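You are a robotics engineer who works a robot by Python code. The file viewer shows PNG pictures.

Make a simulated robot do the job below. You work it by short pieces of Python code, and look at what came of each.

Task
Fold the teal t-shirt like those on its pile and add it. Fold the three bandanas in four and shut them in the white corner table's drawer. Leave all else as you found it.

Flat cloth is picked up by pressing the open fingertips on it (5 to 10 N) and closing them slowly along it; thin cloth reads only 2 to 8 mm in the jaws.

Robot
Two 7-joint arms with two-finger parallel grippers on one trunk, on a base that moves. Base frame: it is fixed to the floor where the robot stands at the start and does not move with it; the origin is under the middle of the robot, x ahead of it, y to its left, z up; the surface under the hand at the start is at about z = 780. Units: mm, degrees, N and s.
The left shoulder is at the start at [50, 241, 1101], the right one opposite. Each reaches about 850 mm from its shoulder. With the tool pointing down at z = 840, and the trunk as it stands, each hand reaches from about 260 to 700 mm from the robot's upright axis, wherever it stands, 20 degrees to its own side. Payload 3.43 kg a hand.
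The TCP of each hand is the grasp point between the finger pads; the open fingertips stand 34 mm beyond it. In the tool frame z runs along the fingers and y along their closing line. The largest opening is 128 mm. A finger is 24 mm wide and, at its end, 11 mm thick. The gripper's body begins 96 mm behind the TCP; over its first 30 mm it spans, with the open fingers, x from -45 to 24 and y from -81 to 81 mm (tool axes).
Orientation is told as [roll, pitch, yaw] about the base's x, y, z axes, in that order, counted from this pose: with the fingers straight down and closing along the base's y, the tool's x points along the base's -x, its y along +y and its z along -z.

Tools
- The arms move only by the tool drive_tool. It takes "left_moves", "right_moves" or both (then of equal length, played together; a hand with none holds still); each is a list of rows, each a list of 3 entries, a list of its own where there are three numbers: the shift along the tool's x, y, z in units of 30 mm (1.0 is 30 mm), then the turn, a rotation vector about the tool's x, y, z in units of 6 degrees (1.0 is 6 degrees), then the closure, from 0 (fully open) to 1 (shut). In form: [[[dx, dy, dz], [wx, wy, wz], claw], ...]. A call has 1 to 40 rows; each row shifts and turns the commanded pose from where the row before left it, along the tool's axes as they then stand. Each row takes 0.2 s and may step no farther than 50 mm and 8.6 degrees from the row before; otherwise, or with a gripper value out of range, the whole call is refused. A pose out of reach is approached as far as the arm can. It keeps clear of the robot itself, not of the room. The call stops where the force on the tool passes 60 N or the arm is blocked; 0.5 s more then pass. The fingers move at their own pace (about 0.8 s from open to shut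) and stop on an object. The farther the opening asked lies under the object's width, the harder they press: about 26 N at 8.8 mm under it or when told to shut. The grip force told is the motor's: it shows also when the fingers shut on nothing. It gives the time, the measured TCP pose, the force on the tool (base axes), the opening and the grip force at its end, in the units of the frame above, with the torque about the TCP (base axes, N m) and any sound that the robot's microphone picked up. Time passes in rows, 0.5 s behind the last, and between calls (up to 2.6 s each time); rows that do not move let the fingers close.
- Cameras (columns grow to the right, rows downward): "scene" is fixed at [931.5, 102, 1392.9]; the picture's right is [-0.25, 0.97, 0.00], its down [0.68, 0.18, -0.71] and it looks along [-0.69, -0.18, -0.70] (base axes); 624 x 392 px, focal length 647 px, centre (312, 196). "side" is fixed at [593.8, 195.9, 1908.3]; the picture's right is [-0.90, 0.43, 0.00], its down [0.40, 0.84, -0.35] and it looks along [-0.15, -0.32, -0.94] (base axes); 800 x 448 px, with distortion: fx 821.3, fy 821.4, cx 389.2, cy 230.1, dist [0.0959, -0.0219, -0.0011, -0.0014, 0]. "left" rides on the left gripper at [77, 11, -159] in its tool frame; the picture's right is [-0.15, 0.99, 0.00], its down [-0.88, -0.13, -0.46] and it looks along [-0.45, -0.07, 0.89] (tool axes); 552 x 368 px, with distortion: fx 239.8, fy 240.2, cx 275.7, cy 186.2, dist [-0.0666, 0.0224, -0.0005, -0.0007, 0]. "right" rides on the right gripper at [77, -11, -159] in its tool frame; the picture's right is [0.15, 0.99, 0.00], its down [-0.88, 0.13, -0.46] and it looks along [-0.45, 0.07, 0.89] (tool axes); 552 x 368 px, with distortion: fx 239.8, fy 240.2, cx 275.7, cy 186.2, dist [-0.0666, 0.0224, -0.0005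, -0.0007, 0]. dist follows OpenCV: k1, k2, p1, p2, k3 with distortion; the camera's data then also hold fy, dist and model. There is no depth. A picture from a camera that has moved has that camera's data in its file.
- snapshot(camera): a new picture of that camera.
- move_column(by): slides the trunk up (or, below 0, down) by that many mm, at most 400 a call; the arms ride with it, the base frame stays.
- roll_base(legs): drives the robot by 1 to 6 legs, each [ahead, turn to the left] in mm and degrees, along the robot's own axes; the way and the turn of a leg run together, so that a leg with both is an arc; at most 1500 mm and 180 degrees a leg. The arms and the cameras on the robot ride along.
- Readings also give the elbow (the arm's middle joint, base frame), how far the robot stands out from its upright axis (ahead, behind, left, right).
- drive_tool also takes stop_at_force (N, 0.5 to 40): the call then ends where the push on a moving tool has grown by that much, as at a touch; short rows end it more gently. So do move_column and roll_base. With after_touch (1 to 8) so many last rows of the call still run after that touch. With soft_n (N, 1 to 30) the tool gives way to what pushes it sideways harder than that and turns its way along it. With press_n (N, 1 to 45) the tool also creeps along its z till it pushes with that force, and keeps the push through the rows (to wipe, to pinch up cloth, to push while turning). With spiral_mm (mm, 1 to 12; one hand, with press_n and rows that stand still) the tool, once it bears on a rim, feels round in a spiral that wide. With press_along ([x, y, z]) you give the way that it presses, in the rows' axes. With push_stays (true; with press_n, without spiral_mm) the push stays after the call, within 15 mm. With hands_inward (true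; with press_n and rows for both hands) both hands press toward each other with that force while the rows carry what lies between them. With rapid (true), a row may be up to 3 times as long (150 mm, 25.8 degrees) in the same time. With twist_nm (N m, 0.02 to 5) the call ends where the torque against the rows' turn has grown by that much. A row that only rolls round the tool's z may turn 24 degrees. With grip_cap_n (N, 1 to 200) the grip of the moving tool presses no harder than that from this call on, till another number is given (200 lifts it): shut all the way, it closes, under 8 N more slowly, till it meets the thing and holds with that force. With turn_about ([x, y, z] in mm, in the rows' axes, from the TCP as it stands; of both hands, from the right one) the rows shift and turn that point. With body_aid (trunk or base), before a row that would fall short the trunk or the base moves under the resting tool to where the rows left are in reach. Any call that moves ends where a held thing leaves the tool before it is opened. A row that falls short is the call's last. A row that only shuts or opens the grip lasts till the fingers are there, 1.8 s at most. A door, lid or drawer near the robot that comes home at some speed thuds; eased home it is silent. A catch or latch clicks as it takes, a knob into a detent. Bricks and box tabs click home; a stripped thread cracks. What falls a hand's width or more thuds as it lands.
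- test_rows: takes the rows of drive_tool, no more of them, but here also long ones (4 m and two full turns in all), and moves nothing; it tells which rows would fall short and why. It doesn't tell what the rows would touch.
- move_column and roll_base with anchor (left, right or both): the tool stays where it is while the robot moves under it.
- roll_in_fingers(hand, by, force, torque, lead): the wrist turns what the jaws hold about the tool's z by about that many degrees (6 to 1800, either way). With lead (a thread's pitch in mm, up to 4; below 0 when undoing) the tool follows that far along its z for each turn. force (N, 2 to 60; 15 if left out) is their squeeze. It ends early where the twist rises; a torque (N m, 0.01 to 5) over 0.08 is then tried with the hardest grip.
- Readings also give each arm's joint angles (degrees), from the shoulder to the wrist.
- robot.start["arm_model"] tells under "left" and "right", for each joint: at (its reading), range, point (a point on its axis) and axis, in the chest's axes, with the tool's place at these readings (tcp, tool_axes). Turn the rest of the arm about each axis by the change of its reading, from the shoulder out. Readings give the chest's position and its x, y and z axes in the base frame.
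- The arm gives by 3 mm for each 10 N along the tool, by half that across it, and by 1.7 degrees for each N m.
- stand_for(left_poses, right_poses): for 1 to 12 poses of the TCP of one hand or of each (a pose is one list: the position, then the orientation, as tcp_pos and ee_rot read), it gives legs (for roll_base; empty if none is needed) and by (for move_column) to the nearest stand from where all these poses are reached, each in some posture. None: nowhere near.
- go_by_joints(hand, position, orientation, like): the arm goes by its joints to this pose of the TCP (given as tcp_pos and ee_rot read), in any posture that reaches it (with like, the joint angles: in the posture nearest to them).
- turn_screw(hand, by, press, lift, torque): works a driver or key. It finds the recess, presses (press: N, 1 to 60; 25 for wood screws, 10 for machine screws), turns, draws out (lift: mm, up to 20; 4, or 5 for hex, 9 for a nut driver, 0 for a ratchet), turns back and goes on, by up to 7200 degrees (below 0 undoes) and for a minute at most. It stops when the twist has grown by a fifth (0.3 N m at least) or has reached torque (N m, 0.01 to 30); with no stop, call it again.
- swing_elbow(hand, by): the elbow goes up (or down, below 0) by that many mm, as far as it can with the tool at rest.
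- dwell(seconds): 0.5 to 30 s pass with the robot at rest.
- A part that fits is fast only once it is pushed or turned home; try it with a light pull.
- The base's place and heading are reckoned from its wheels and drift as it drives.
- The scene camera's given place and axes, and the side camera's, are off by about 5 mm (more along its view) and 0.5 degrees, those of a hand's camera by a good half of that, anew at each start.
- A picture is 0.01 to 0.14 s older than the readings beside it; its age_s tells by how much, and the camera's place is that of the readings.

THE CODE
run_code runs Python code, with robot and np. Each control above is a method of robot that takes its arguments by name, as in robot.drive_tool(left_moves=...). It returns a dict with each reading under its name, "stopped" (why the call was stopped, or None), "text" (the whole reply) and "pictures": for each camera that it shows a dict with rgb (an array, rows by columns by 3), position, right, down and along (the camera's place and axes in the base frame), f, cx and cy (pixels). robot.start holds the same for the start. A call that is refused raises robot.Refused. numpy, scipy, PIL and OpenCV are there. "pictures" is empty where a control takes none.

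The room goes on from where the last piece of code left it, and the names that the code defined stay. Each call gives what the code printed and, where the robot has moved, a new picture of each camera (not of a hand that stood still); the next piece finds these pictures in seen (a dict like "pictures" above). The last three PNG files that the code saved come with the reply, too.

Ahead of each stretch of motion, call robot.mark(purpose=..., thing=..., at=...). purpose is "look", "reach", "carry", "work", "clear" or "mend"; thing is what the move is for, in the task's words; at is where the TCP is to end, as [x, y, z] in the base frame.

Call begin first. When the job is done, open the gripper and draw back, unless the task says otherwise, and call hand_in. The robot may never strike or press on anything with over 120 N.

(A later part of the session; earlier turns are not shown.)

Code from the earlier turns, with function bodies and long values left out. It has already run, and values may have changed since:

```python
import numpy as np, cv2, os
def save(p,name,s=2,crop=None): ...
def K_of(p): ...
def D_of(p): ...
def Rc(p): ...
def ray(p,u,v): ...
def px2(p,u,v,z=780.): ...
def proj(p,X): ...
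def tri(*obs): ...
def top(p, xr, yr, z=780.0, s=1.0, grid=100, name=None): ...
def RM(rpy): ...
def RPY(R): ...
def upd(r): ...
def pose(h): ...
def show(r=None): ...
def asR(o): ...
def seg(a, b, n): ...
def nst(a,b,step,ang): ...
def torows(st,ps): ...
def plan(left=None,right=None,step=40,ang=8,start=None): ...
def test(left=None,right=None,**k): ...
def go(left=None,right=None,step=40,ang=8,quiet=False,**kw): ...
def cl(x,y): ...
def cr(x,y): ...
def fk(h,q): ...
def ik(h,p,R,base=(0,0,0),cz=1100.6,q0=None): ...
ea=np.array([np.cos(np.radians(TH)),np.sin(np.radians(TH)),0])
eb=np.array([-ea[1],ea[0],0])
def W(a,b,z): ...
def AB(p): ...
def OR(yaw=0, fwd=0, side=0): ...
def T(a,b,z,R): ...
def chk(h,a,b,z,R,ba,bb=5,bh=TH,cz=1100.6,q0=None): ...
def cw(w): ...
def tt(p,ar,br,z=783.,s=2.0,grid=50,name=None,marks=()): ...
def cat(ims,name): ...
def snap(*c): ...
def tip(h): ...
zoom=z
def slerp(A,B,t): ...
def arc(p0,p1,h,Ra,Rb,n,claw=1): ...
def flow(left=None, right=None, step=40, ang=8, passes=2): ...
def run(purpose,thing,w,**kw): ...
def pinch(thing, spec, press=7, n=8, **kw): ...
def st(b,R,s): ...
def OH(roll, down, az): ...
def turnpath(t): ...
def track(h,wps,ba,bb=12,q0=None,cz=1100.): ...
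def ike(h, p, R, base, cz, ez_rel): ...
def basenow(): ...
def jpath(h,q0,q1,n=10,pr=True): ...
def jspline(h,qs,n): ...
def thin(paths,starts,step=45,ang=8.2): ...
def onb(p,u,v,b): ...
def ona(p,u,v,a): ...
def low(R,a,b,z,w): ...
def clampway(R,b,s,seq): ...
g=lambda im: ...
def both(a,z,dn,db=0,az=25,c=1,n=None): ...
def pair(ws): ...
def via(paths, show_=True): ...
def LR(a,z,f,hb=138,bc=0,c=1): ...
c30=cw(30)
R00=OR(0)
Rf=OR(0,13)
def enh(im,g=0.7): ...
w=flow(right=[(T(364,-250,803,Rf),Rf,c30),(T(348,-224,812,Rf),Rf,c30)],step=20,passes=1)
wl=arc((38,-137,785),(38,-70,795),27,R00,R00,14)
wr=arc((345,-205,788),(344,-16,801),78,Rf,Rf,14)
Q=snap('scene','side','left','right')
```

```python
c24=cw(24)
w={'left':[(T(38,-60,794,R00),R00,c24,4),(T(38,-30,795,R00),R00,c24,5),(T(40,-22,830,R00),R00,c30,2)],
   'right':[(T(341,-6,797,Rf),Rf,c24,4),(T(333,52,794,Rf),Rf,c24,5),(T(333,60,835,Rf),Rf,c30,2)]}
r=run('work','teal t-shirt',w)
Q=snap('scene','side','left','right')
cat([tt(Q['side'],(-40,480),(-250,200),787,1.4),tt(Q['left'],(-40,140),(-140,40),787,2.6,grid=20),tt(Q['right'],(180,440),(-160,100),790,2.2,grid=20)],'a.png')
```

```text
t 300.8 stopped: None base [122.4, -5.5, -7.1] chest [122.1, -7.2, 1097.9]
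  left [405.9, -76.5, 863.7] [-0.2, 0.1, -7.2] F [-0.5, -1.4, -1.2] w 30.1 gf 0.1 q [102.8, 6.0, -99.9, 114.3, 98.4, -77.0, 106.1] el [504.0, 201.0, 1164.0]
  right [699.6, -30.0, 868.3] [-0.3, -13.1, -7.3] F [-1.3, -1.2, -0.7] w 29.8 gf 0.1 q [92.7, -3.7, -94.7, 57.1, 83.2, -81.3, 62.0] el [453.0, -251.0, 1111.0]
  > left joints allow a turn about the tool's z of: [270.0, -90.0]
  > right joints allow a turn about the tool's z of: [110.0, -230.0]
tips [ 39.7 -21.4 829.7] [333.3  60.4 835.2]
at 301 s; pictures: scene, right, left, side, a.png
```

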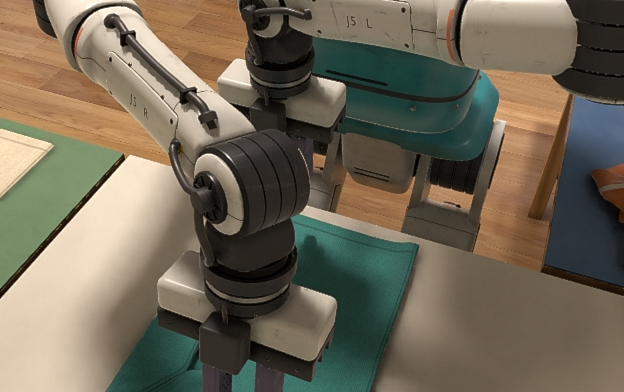

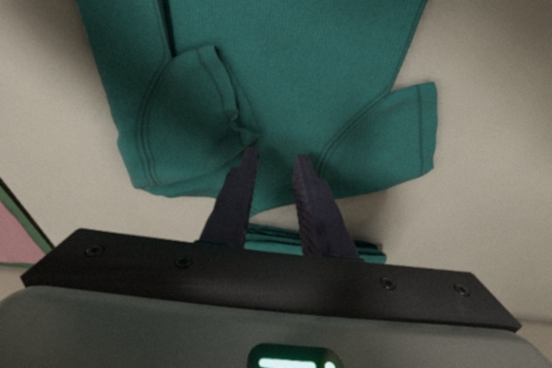

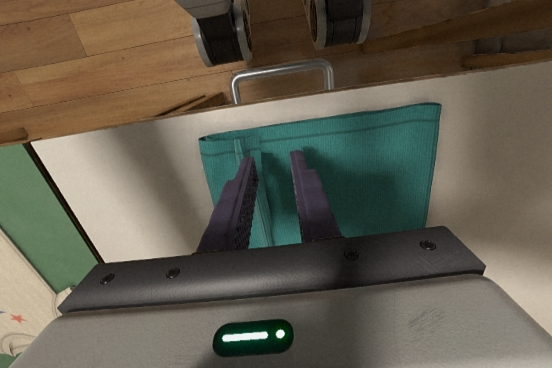

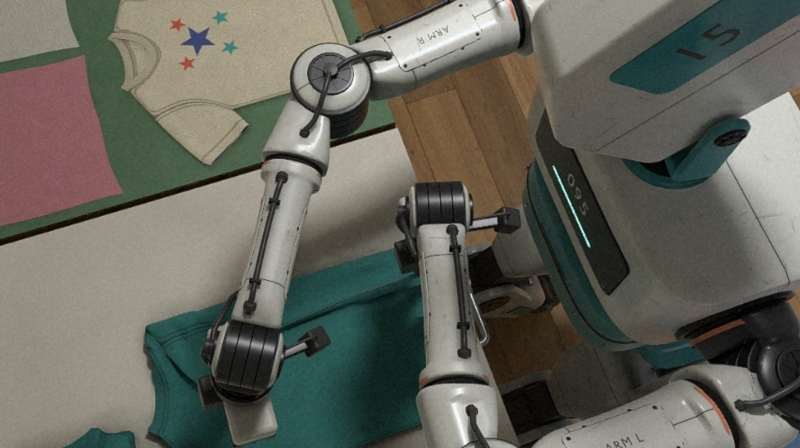

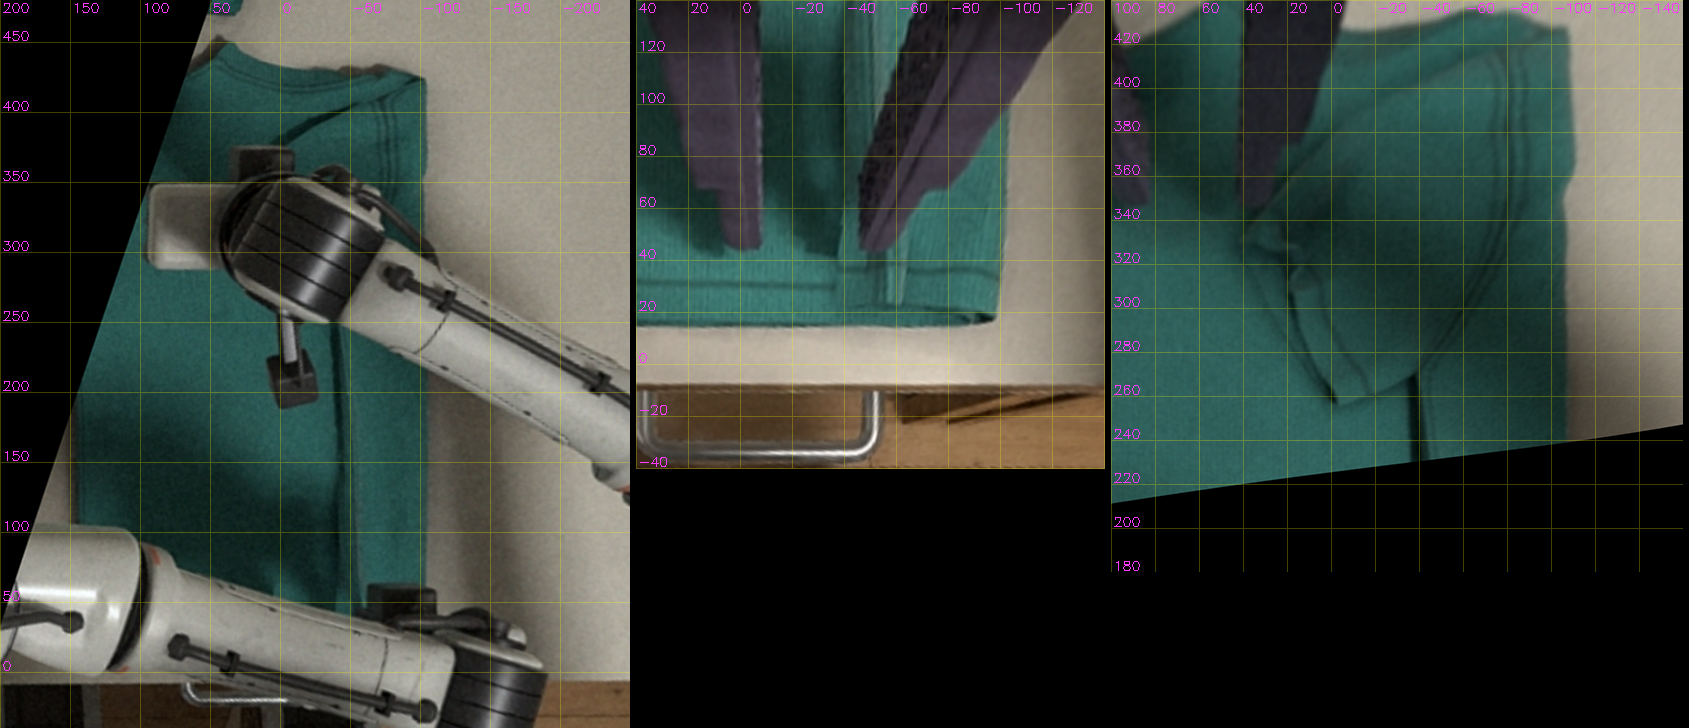

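```python
w=flow(left=[(T(90,140,865,R00),R00,c30),(T(240,205,865,OR(0,7)),OR(0,7),c30),(T(340,200,835,Rf),Rf,c30),(T(347,198,815,Rf),Rf,c30)],
       right=[(T(290,-10,865,OR(0,9)),OR(0,9),c30),(T(150,-10,865,OR(0,3)),OR(0,3),c30),(T(45,90,835,R00),R00,c30),(T(34,119,806,R00),R00,c30)])
r=run('reach','teal t-shirt',w)
Q=snap('scene','side','left','right')
cat([tt(Q['left'],(180,440),(40,300),784,2.6,grid=20),tt(Q['side'],(-40,480),(-200,200),787,1.4),tt(Q['right'],(-40,120),(20,180),783,2.6,grid=20)],'a.png')
```

```text
t 304.3 stopped: None base [122.4, -5.5, -7.1] chest [122.1, -7.3, 1098.0]
  left [729.8, 105.5, 848.1] [0.3, -12.8, -7.1] F [-0.5, -0.9, 0.5] w 30.1 gf 0.1 q [96.9, 32.2, -104.5, 80.8, 87.5, -72.0, 49.7] el [489.0, 340.0, 1126.0]
  right [416.8, 62.8, 840.6] [-0.1, 0.0, -7.0] F [-1.1, -0.5, -0.2] w 29.8 gf 0.1 q [91.6, -6.8, -95.0, 100.9, 90.6, -84.6, 107.6] el [452.0, -234.0, 1105.0]
  > left joints allow a turn about the tool's z of: [220.0, -120.0]
  > right joints allow a turn about the tool's z of: [60.0, -280.0]
tips [346.6 199.  814.9] [ 33.6 118.2 806.6]
at 304 s; pictures: scene, right, left, side, a.png
```

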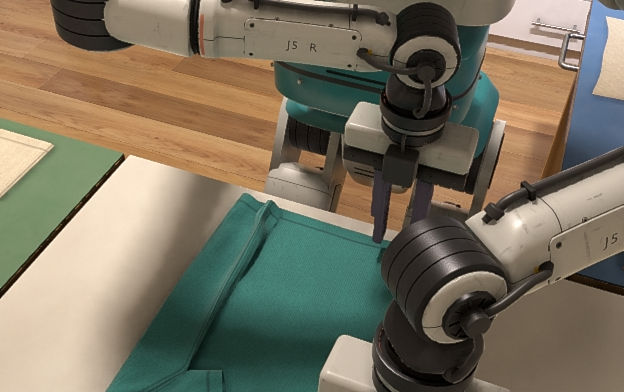

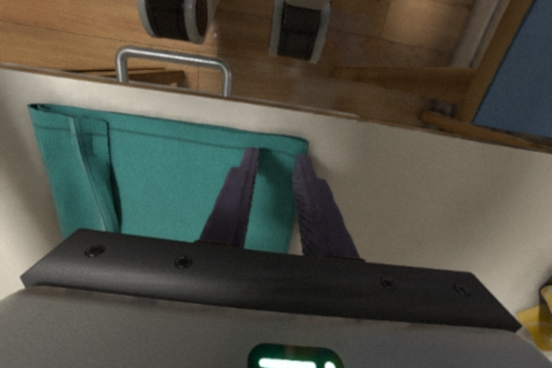

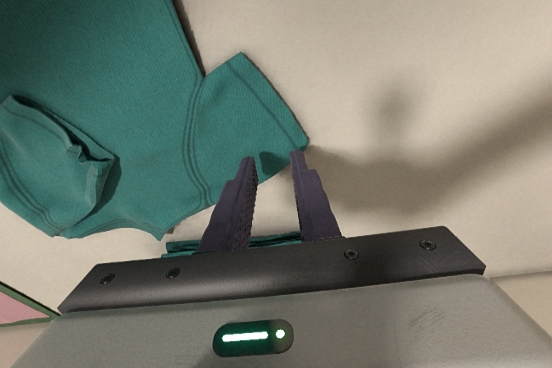

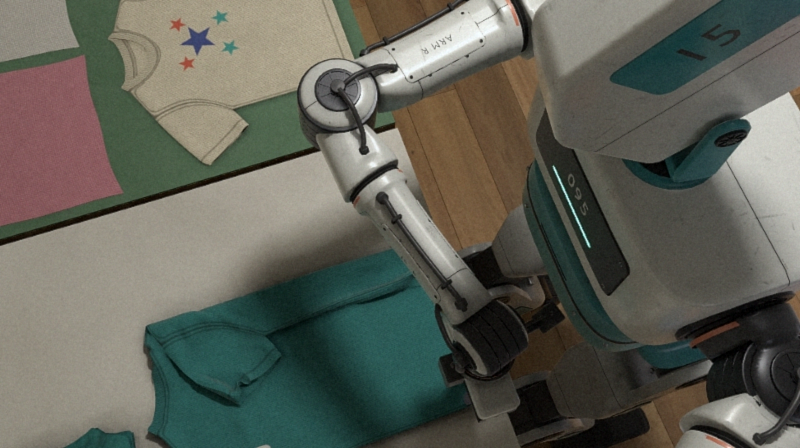

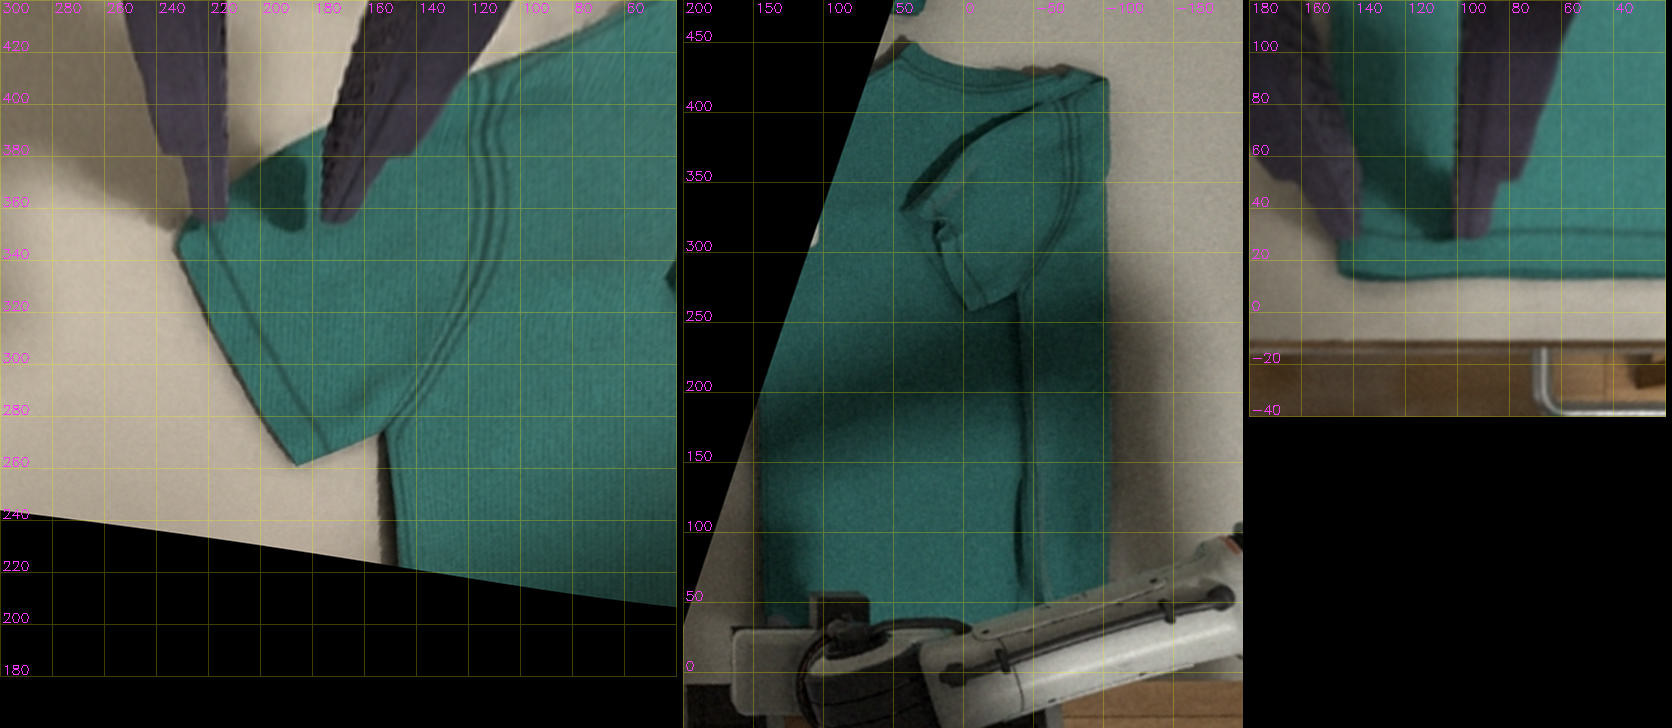

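```python
r=pinch('teal t-shirt',{'right':(36,120,790,R00,-13*eb),'left':(346,200,792,Rf,-13*eb)},press=7,n=7)
```

```text
t 308.3 stopped: None base [122.4, -5.5, -7.1] chest [121.2, -7.1, 1098.1]
  left [730.8, 93.9, 817.8] [0.0, -13.3, -6.7] F [2.6, 0.6, 6.5] w 3.8 gf 3.2 q [93.2, 30.2, -104.6, 79.3, 84.6, -69.2, 51.5] el [494.0, 330.0, 1109.0]
  right [418.0, 53.0, 816.1] [0.6, 0.2, -6.8] F [-1.5, 2.7, 9.3] w 4.2 gf 4.2 q [89.1, -4.6, -97.7, 102.4, 87.5, -82.1, 107.1] el [453.0, -246.0, 1090.0]
  > left joints allow a turn about the tool's z of: [220.0, -120.0]
  > right joints allow a turn about the tool's z of: [60.0, -280.0]
tips [349.3 187.5 784.7] [ 35.9 109.1 782.1]
at 308 s; pictures: scene, right, left, side
```

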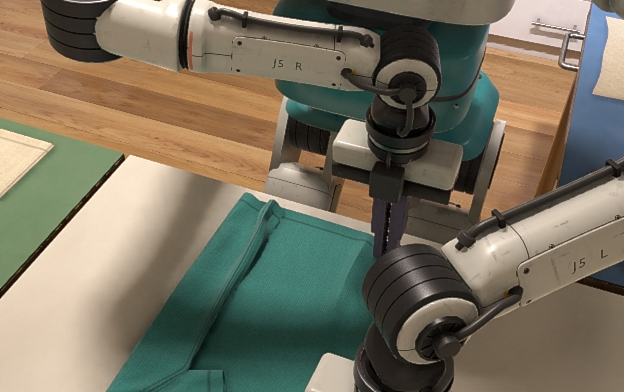

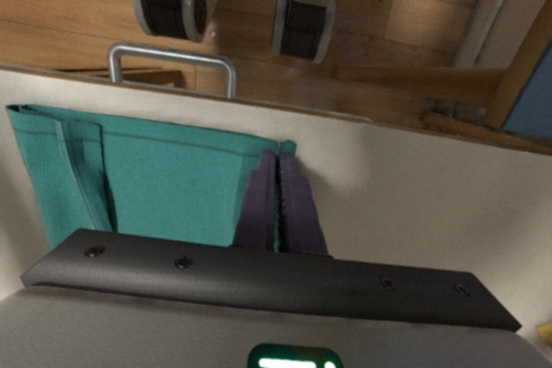

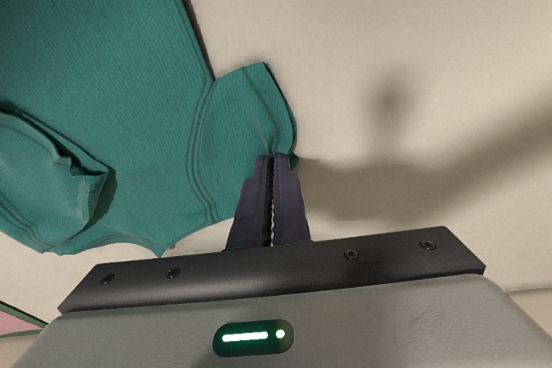

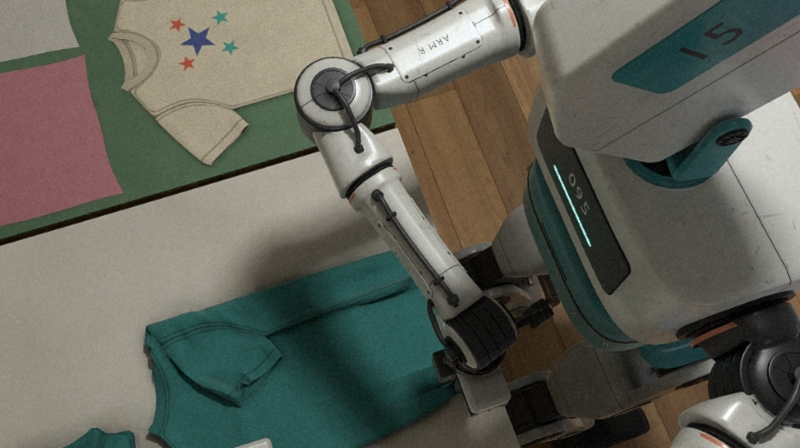

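```python
wr=arc((36,109,785),(36,36,796),29,R00,R00,14)
wl=arc((349,187,788),(348,-30,808),88,Rf,Rf,14)
r=run('work','teal t-shirt',{'left':wl,'right':wr})
Q=snap('scene','side','left','right')
cat([tt(Q['side'],(-40,480),(-200,200),787,1.4),tt(Q['scene'],(-40,480),(-200,200),787,1.4),tt(Q['left'],(180,440),(-140,120),790,2.2,grid=20),tt(Q['right'],(-40,120),(-120,120),787,1.6,grid=20)],'a.png')
```

```text
t 311.5 stopped: None base [122.4, -5.5, -7.1] chest [122.1, -7.2, 1097.9]
  left [701.9, -122.8, 837.3] [-0.2, -12.9, -7.2] F [0.2, 0.3, 0.9] w 3.5 gf 2.9 q [92.1, -4.9, -101.2, 52.6, 87.6, -75.2, 58.7] el [501.0, 143.0, 1105.0]
  right [409.0, -20.9, 827.5] [-0.3, -0.1, -6.8] F [-0.5, 0.1, 1.9] w 3.8 gf 3.1 q [90.4, 8.4, -97.0, 116.4, 87.3, -83.9, 107.9] el [446.0, -316.0, 1098.0]
  > left joints allow a turn about the tool's z of: [230.0, -110.0]
  > right joints allow a turn about the tool's z of: [60.0, -280.0]
tips [346.8 -31.3 804.2] [ 36.2  34.1 793.5]
at 312 s; pictures: scene, right, left, side
```

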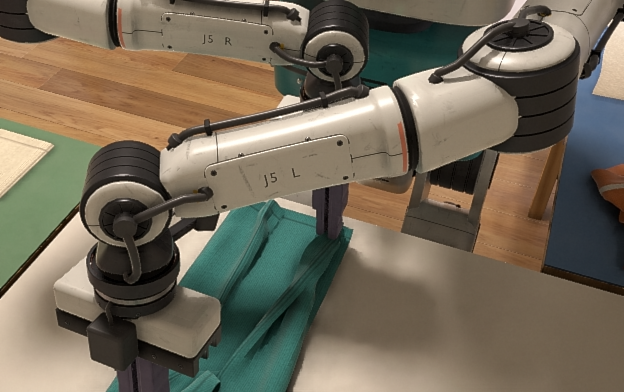

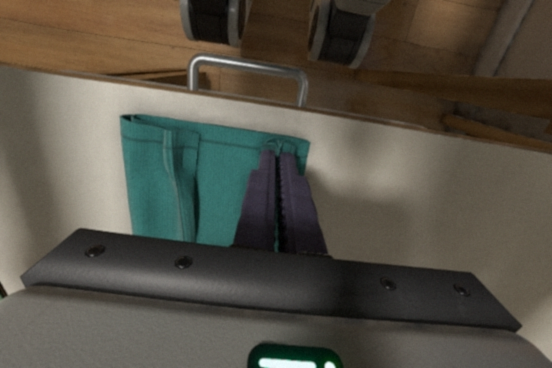

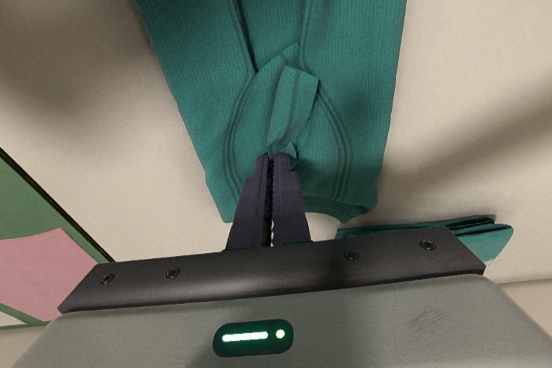

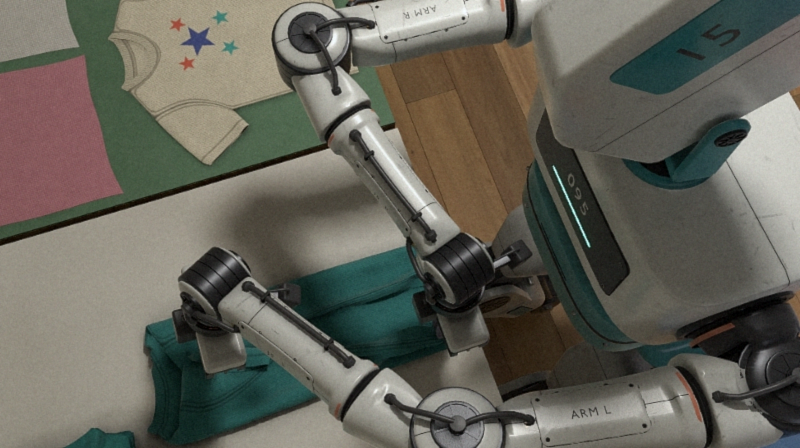

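```python
cat([tt(Q['side'],(-40,480),(-200,200),787,1.4),tt(Q['left'],(180,440),(-140,120),787,2.2,grid=20),tt(Q['right'],(-40,120),(-120,120),787,2.2,grid=20)],'e.png')
```

```text
at 312 s; pictures: e.png
```

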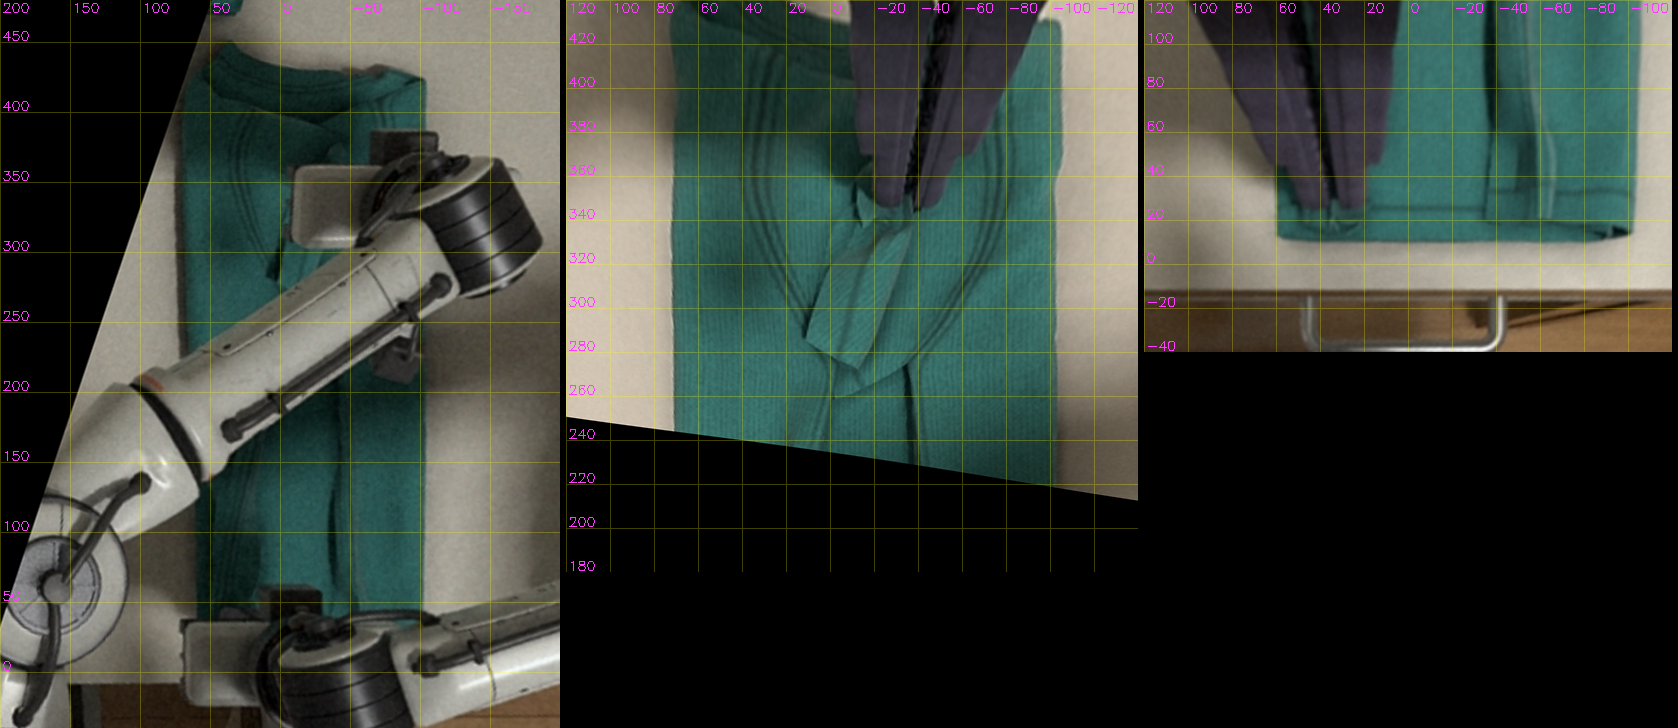

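```python
w={'right':[(T(36,32,794,R00),R00,c24,4),(T(36,-8,793,R00),R00,c24,5),(T(38,-14,835,R00),R00,c30,2)],
   'left':[(T(342,-39,804,Rf),Rf,c24,4),(T(330,-92,800,Rf),Rf,c24,5),(T(332,-96,845,Rf),Rf,c30,2)]}
r=run('work','teal t-shirt',w)
Q=snap('scene','side','left','right')
cat([tt(Q['side'],(-40,480),(-200,200),787,1.4),tt(Q['left'],(180,440),(-140,120),790,2.2,grid=20),tt(Q['right'],(-40,120),(-120,120),787,2.2,grid=20)],'a.png')
```

```text
t 314.3 stopped: None base [122.4, -5.5, -7.1] chest [122.1, -7.2, 1098.2]
  left [679.3, -185.2, 878.5] [-0.1, -12.8, -6.9] F [0.1, 0.7, 0.7] w 30.1 gf 0.1 q [94.7, -17.3, -98.3, 39.4, 89.6, -80.3, 57.5] el [475.0, 80.0, 1119.0]
  right [404.9, -69.5, 868.3] [-0.1, -0.1, -7.3] F [-0.1, 1.0, -2.0] w 29.8 gf 0.1 q [95.2, 18.4, -93.2, 124.3, 93.1, -86.1, 106.0] el [429.0, -368.0, 1124.0]
  > left joints allow a turn about the tool's z of: [230.0, -110.0]
  > right joints allow a turn about the tool's z of: [70.0, -270.0]
tips [331.9 -95.9 845.3] [ 38.  -14.5 834.3]
at 314 s; pictures: scene, right, left, side, a.png
```

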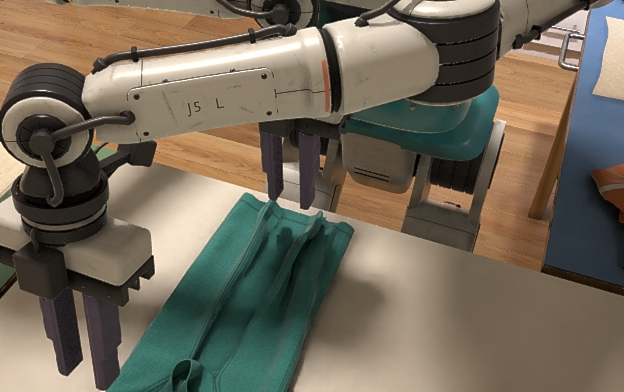

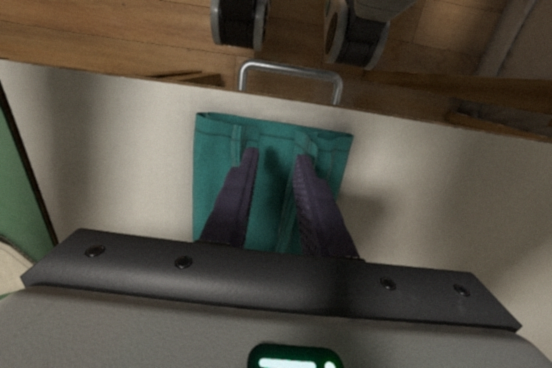

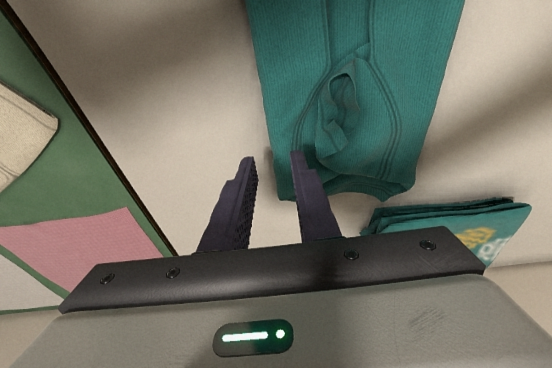

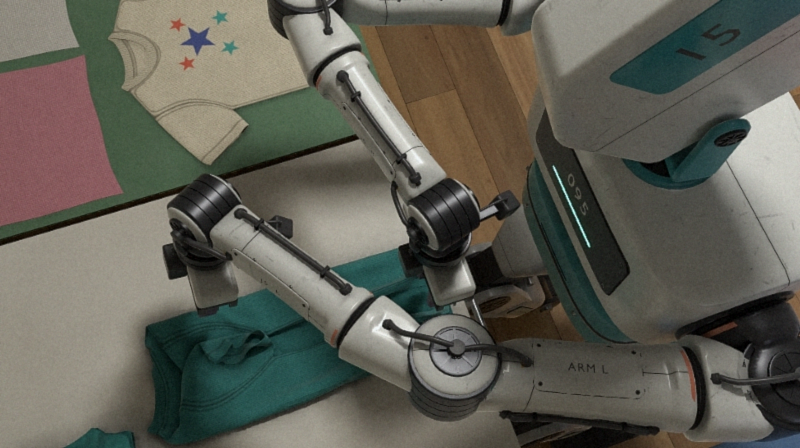

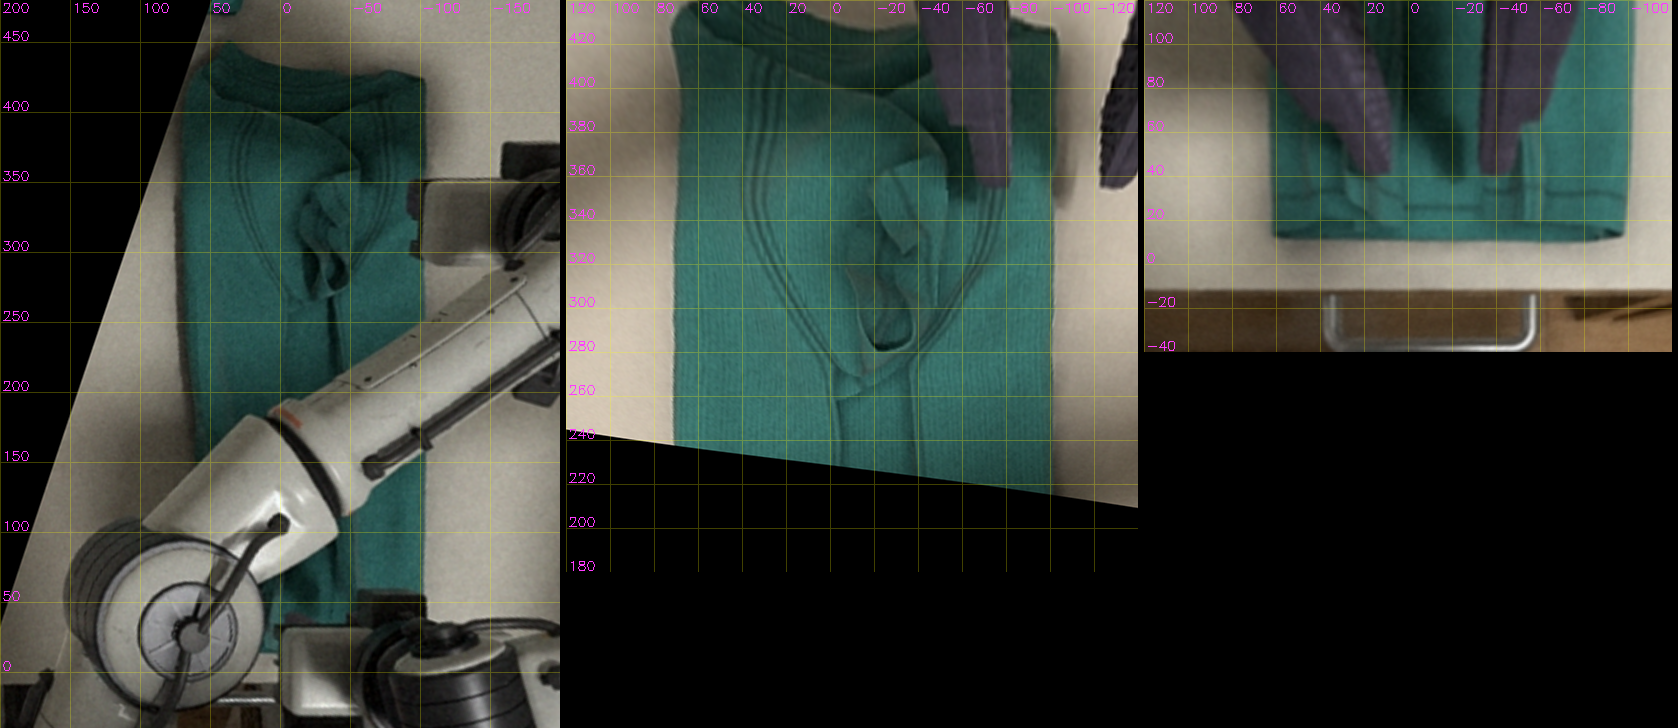

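```python
Rk=OR(-90,8)
c100=cw(100);c18=cw(18)
w=flow(left=[(T(325,-20,850,OR(-55,10)),OR(-55,10),c30),(T(318,18,825,Rk),Rk,c30),(T(318,18,803,Rk),Rk,c30)],
       right=[(T(42,-13,825,R00),R00,c100),(T(42,-13,810,R00),R00,c100),(T(42,-13,794,R00),R00,c100)],passes=1)
r=run('reach','teal t-shirt',w,quiet=True)
if r and not r['stopped']:
    w={'left':[(T(318,-62,799,Rk),Rk,c30,6),(T(318,-62,791,Rk),Rk,c30,2),(T(325,-55,835,Rk),Rk,c30,2)],
       'right':[(T(42,-13,793,R00),R00,c18,6),(T(42,-13,785,R00),R00,c18,2),(T(48,-13,835,R00),R00,c30,2)]}
    r=run('work','teal t-shirt',w)
Q=snap('scene','side','left','right')
cat([tt(Q['side'],(-40,480),(-200,200),787,1.4),tt(Q['left'],(180,440),(-140,120),790,2.2,grid=20),tt(Q['right'],(-40,120),(-120,120),787,2.2,grid=20)],'b.png')
```

```text
tips [318.6  17.7 803.3] [ 42.7 -13.1 793.7]
t 319.9 stopped: None base [122.4, -5.5, -7.1] chest [122.1, -7.1, 1100.2]
  left [679.6, -143.6, 868.6] [8.2, -0.2, -96.9] F [-0.1, -0.8, -0.8] w 30.1 gf 0.0 q [93.7, -9.4, -97.6, 47.0, 91.6, -81.8, -33.2] el [493.0, 119.0, 1117.0]
  right [414.7, -68.7, 869.7] [0.3, 0.1, -6.8] F [-1.5, -0.5, -2.5] w 29.8 gf 0.1 q [95.1, 18.8, -93.4, 122.6, 93.2, -85.6, 103.3] el [429.0, -370.0, 1126.0]
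  > left joints allow a turn about the tool's z of: [130.0, -200.0]
  > right joints allow a turn about the tool's z of: [70.0, -270.0]
tips [324.5 -54.7 834.9] [ 47.5 -12.3 835.7]
at 320 s; pictures: scene, right, left, side, b.png
```

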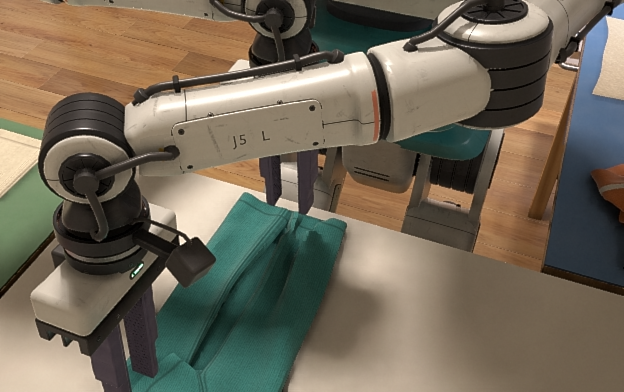

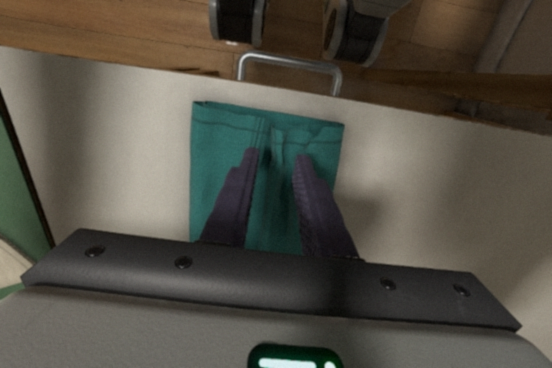

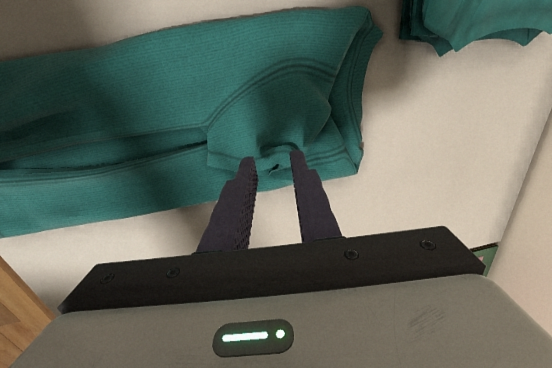

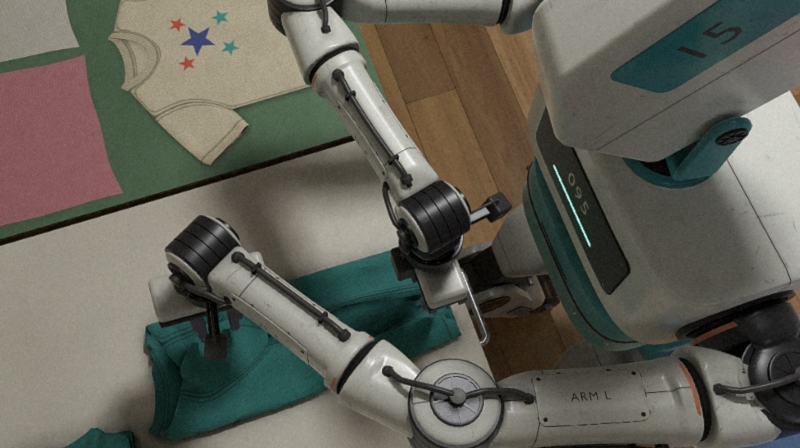

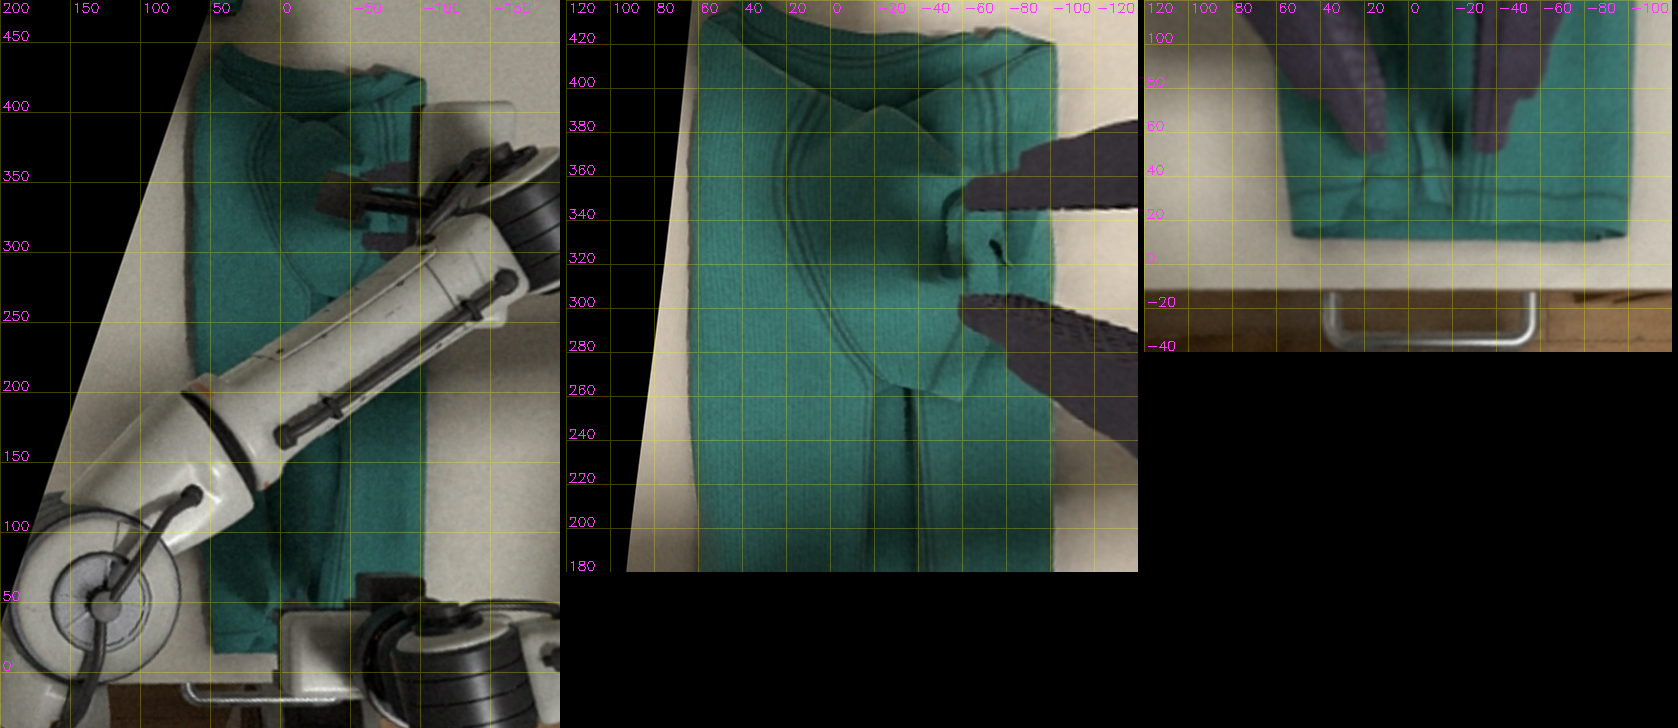

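```python
RLs=OR(-90,0,-16);RRs=OR(90,0,16)
robot.mark(purpose='reach',thing='teal t-shirt',at=[float(v) for v in T(399,-70,815,RRs)])
r=upd(robot.roll_base(legs=[[52,0]]));print(r['stopped'],r['robot x, y, heading'],AB(np.array(r['chest position'])),tip('left'),tip('right'))
w=flow(left=[(T(390,20,850,OR(-90,4,-10)),OR(-90,4,-10),c30),(T(405,40,835,RLs),RLs,c30),(T(408,33,815,RLs),RLs,c30)],
       right=[(T(240,-120,865,OR(45,0,8)),OR(45,0,8),c30),(T(385,-85,840,RRs),RRs,c30),(T(399,-70,815,RRs),RRs,c30)])
r=run('reach','teal t-shirt',w)
Q=snap('scene','side','left','right')
cat([tt(Q['side'],(-40,480),(-200,200),787,1.4),tt(Q['left'],(300,480),(-60,120),787,3,grid=20),tt(Q['right'],(300,480),(-160,20),787,3,grid=20)],'a.png')
```

```text
None [175.4, -15.2, -7.2] [-199.4   12.9 1100.2] [375.1 -55.3 834.4] [ 98.3 -13.2 835.2]
t 324.2 stopped: None base [175.7, -15.2, -7.2] chest [172.6, -13.4, 1100.3]
  left [778.7, -58.5, 847.6] [0.1, -15.7, -97.0] F [-0.4, 0.3, 1.3] w 30.1 gf 0.2 q [87.4, 8.0, -89.9, 46.4, 100.8, -78.3, -53.0] el [562.0, 205.0, 1086.0]
  right [754.8, -177.6, 847.8] [0.1, -15.9, 83.0] F [-1.0, -0.6, -0.1] w 29.8 gf 0.0 q [85.0, 18.9, -85.2, 56.7, 97.1, -80.6, -53.5] el [479.0, -377.0, 1076.0]
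  > left joints allow a turn about the tool's z of: [120.0, -230.0]
  > right joints allow a turn about the tool's z of: [230.0, -110.0]
tips [407.7  32.8 814.9] [398.4 -69.8 815.1]
at 324 s; pictures: scene, right, left, side, a.png
```

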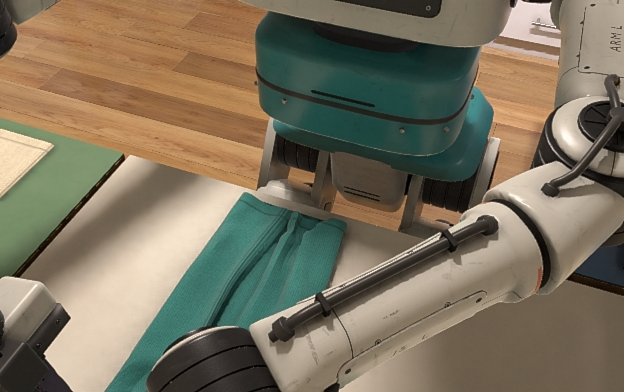

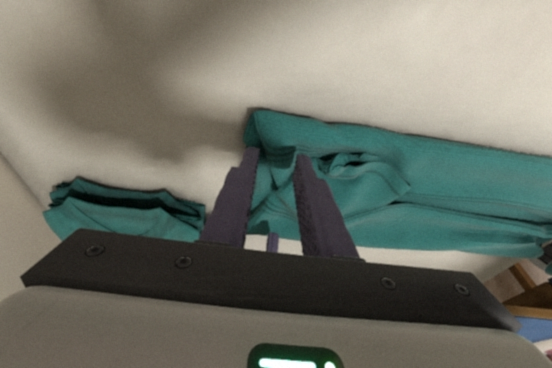

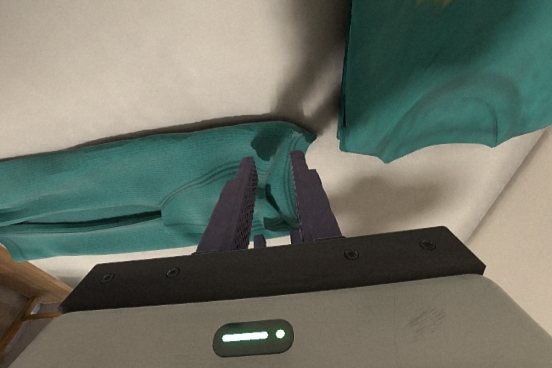

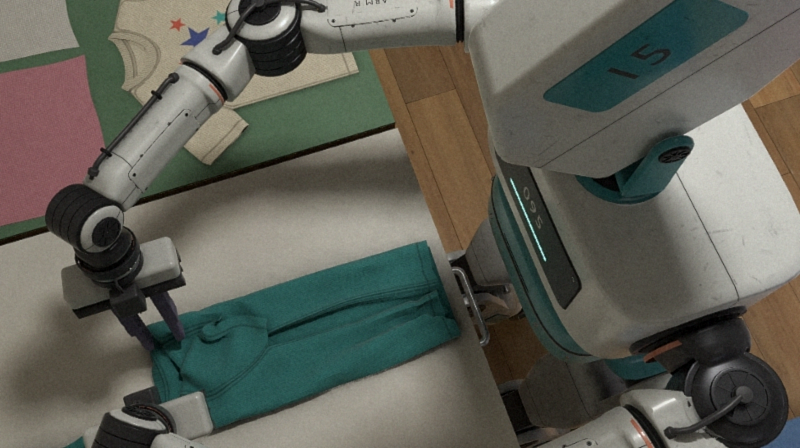

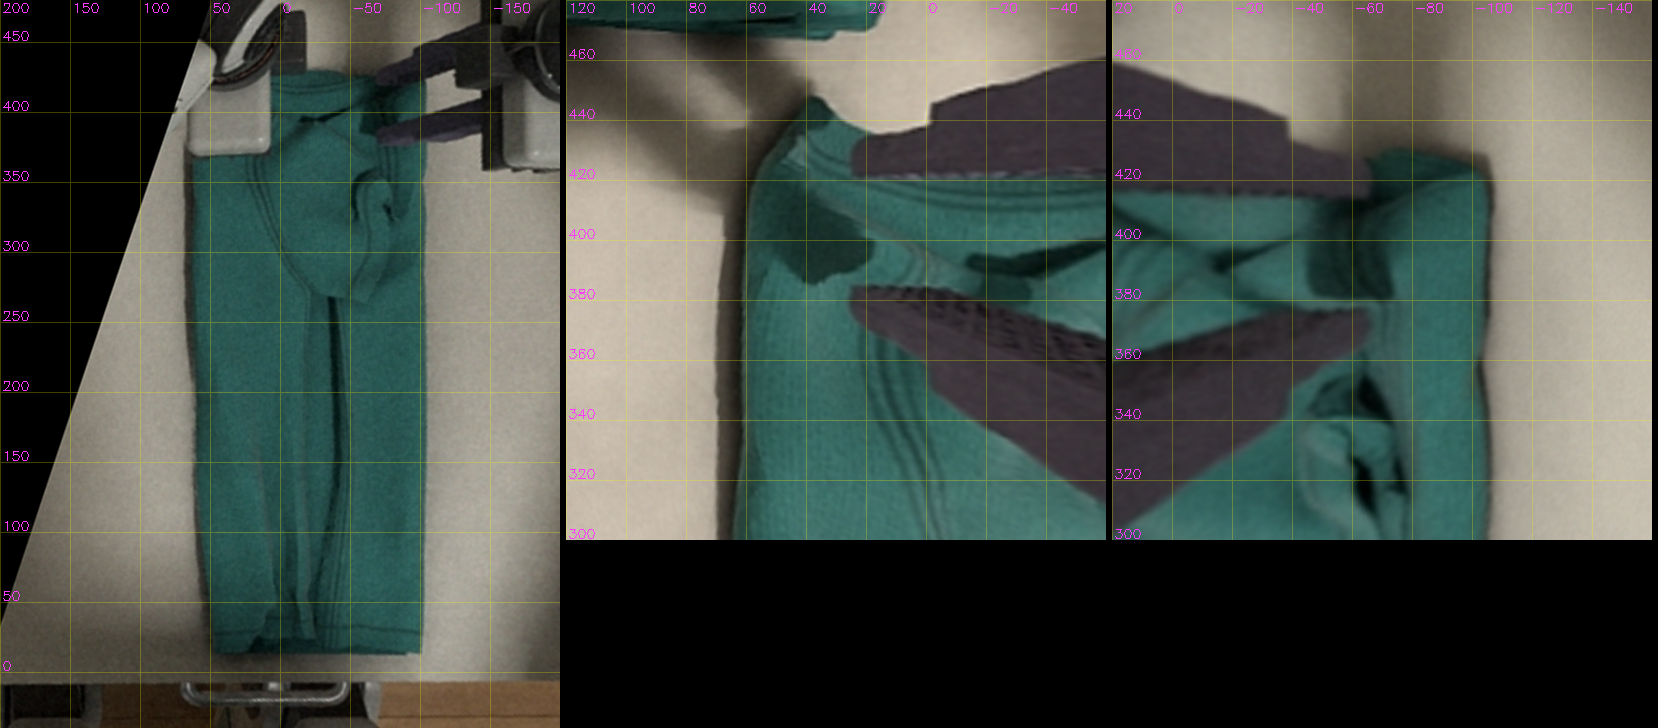

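```python
RLp=OR(-90,-3,-16);RRp=OR(90,-3,16)
r=pinch('teal t-shirt',{'left':(408,31,795,RLp,-13*ea),'right':(401,-71,795,RRp,-13*ea)},press=8,n=8,press_along=[float(v) for v in (RRp.T@np.array([0,0,-1.]))*0+np.array([0,0,1.])])
```

```text
t 328.6 stopped: None base [175.7, -15.2, -7.2] chest [171.6, -13.2, 1100.4]
  left [768.4, -62.7, 819.1] [-2.8, -16.5, -96.8] F [2.9, 0.7, 8.3] w 3.5 gf 7.2 q [83.9, 6.4, -88.9, 43.3, 100.6, -78.4, -55.2] el [560.0, 196.0, 1068.0]
  right [747.6, -174.2, 818.9] [2.7, -16.1, 82.9] F [1.4, 0.0, 8.9] w 3.5 gf 9.5 q [81.9, 17.4, -84.7, 53.8, 96.9, -80.6, -55.7] el [480.0, -369.0, 1059.0]
  > left joints allow a turn about the tool's z of: [110.0, -230.0]
  > right joints allow a turn about the tool's z of: [230.0, -110.0]
tips [396.3  26.9 786.5] [389.3 -67.2 786.3]
at 329 s; pictures: scene, right, left, side
```

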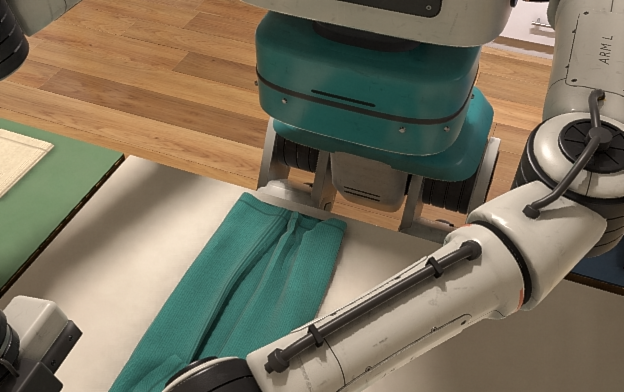

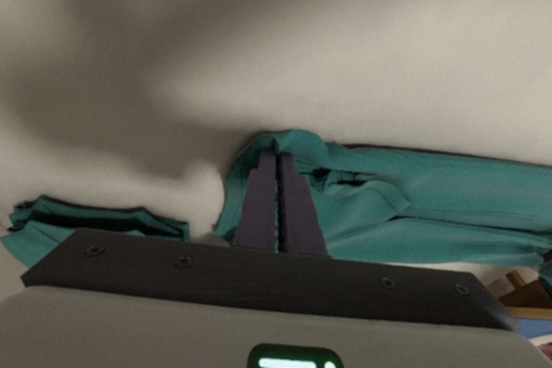

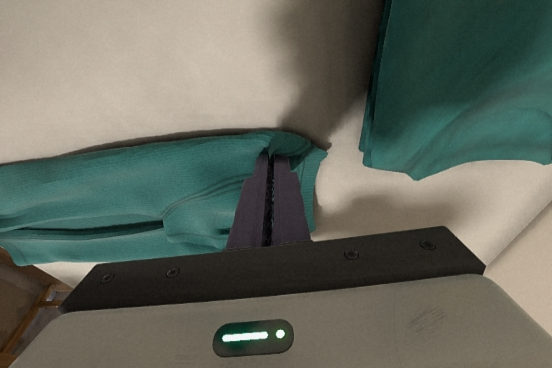

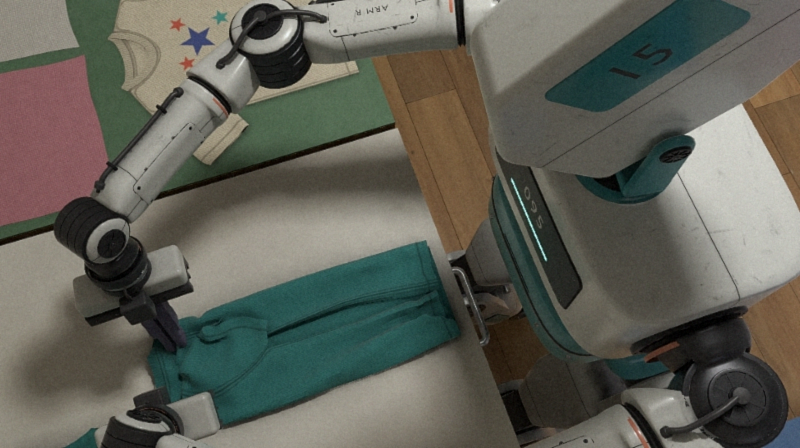

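```python
Q=snap('scene','side','left','right')
cat([tt(Q['side'],(300,480),(-140,80),787,3,grid=20),tt(Q['left'],(300,480),(-60,120),787,3,grid=20),tt(Q['right'],(300,480),(-160,20),787,3,grid=20)],'b.png')
cat([enh(zoom(Q['left'],(200,110,360,250),5)),enh(zoom(Q['right'],(190,110,350,250),5))],'c.png')
r=robot.dwell(seconds=0.5);upd(r);show(r)
```

```text
t 329.1 stopped: None base [175.7, -15.2, -7.2] chest [171.6, -13.2, 1100.3]
  left [768.4, -62.7, 819.1] [-2.8, -16.5, -96.8] F [2.7, 0.6, 8.1] w 3.5 gf 6.7 q [83.9, 6.4, -88.9, 43.3, 100.7, -78.4, -55.2] el [560.0, 196.0, 1068.0]
  right [747.7, -174.2, 818.9] [2.7, -16.1, 82.9] F [1.2, -0.1, 8.6] w 3.5 gf 10.1 q [81.9, 17.4, -84.7, 53.8, 96.9, -80.6, -55.7] el [480.0, -369.0, 1059.0]
at 329 s; pictures: scene, side, b.png, c.png
```

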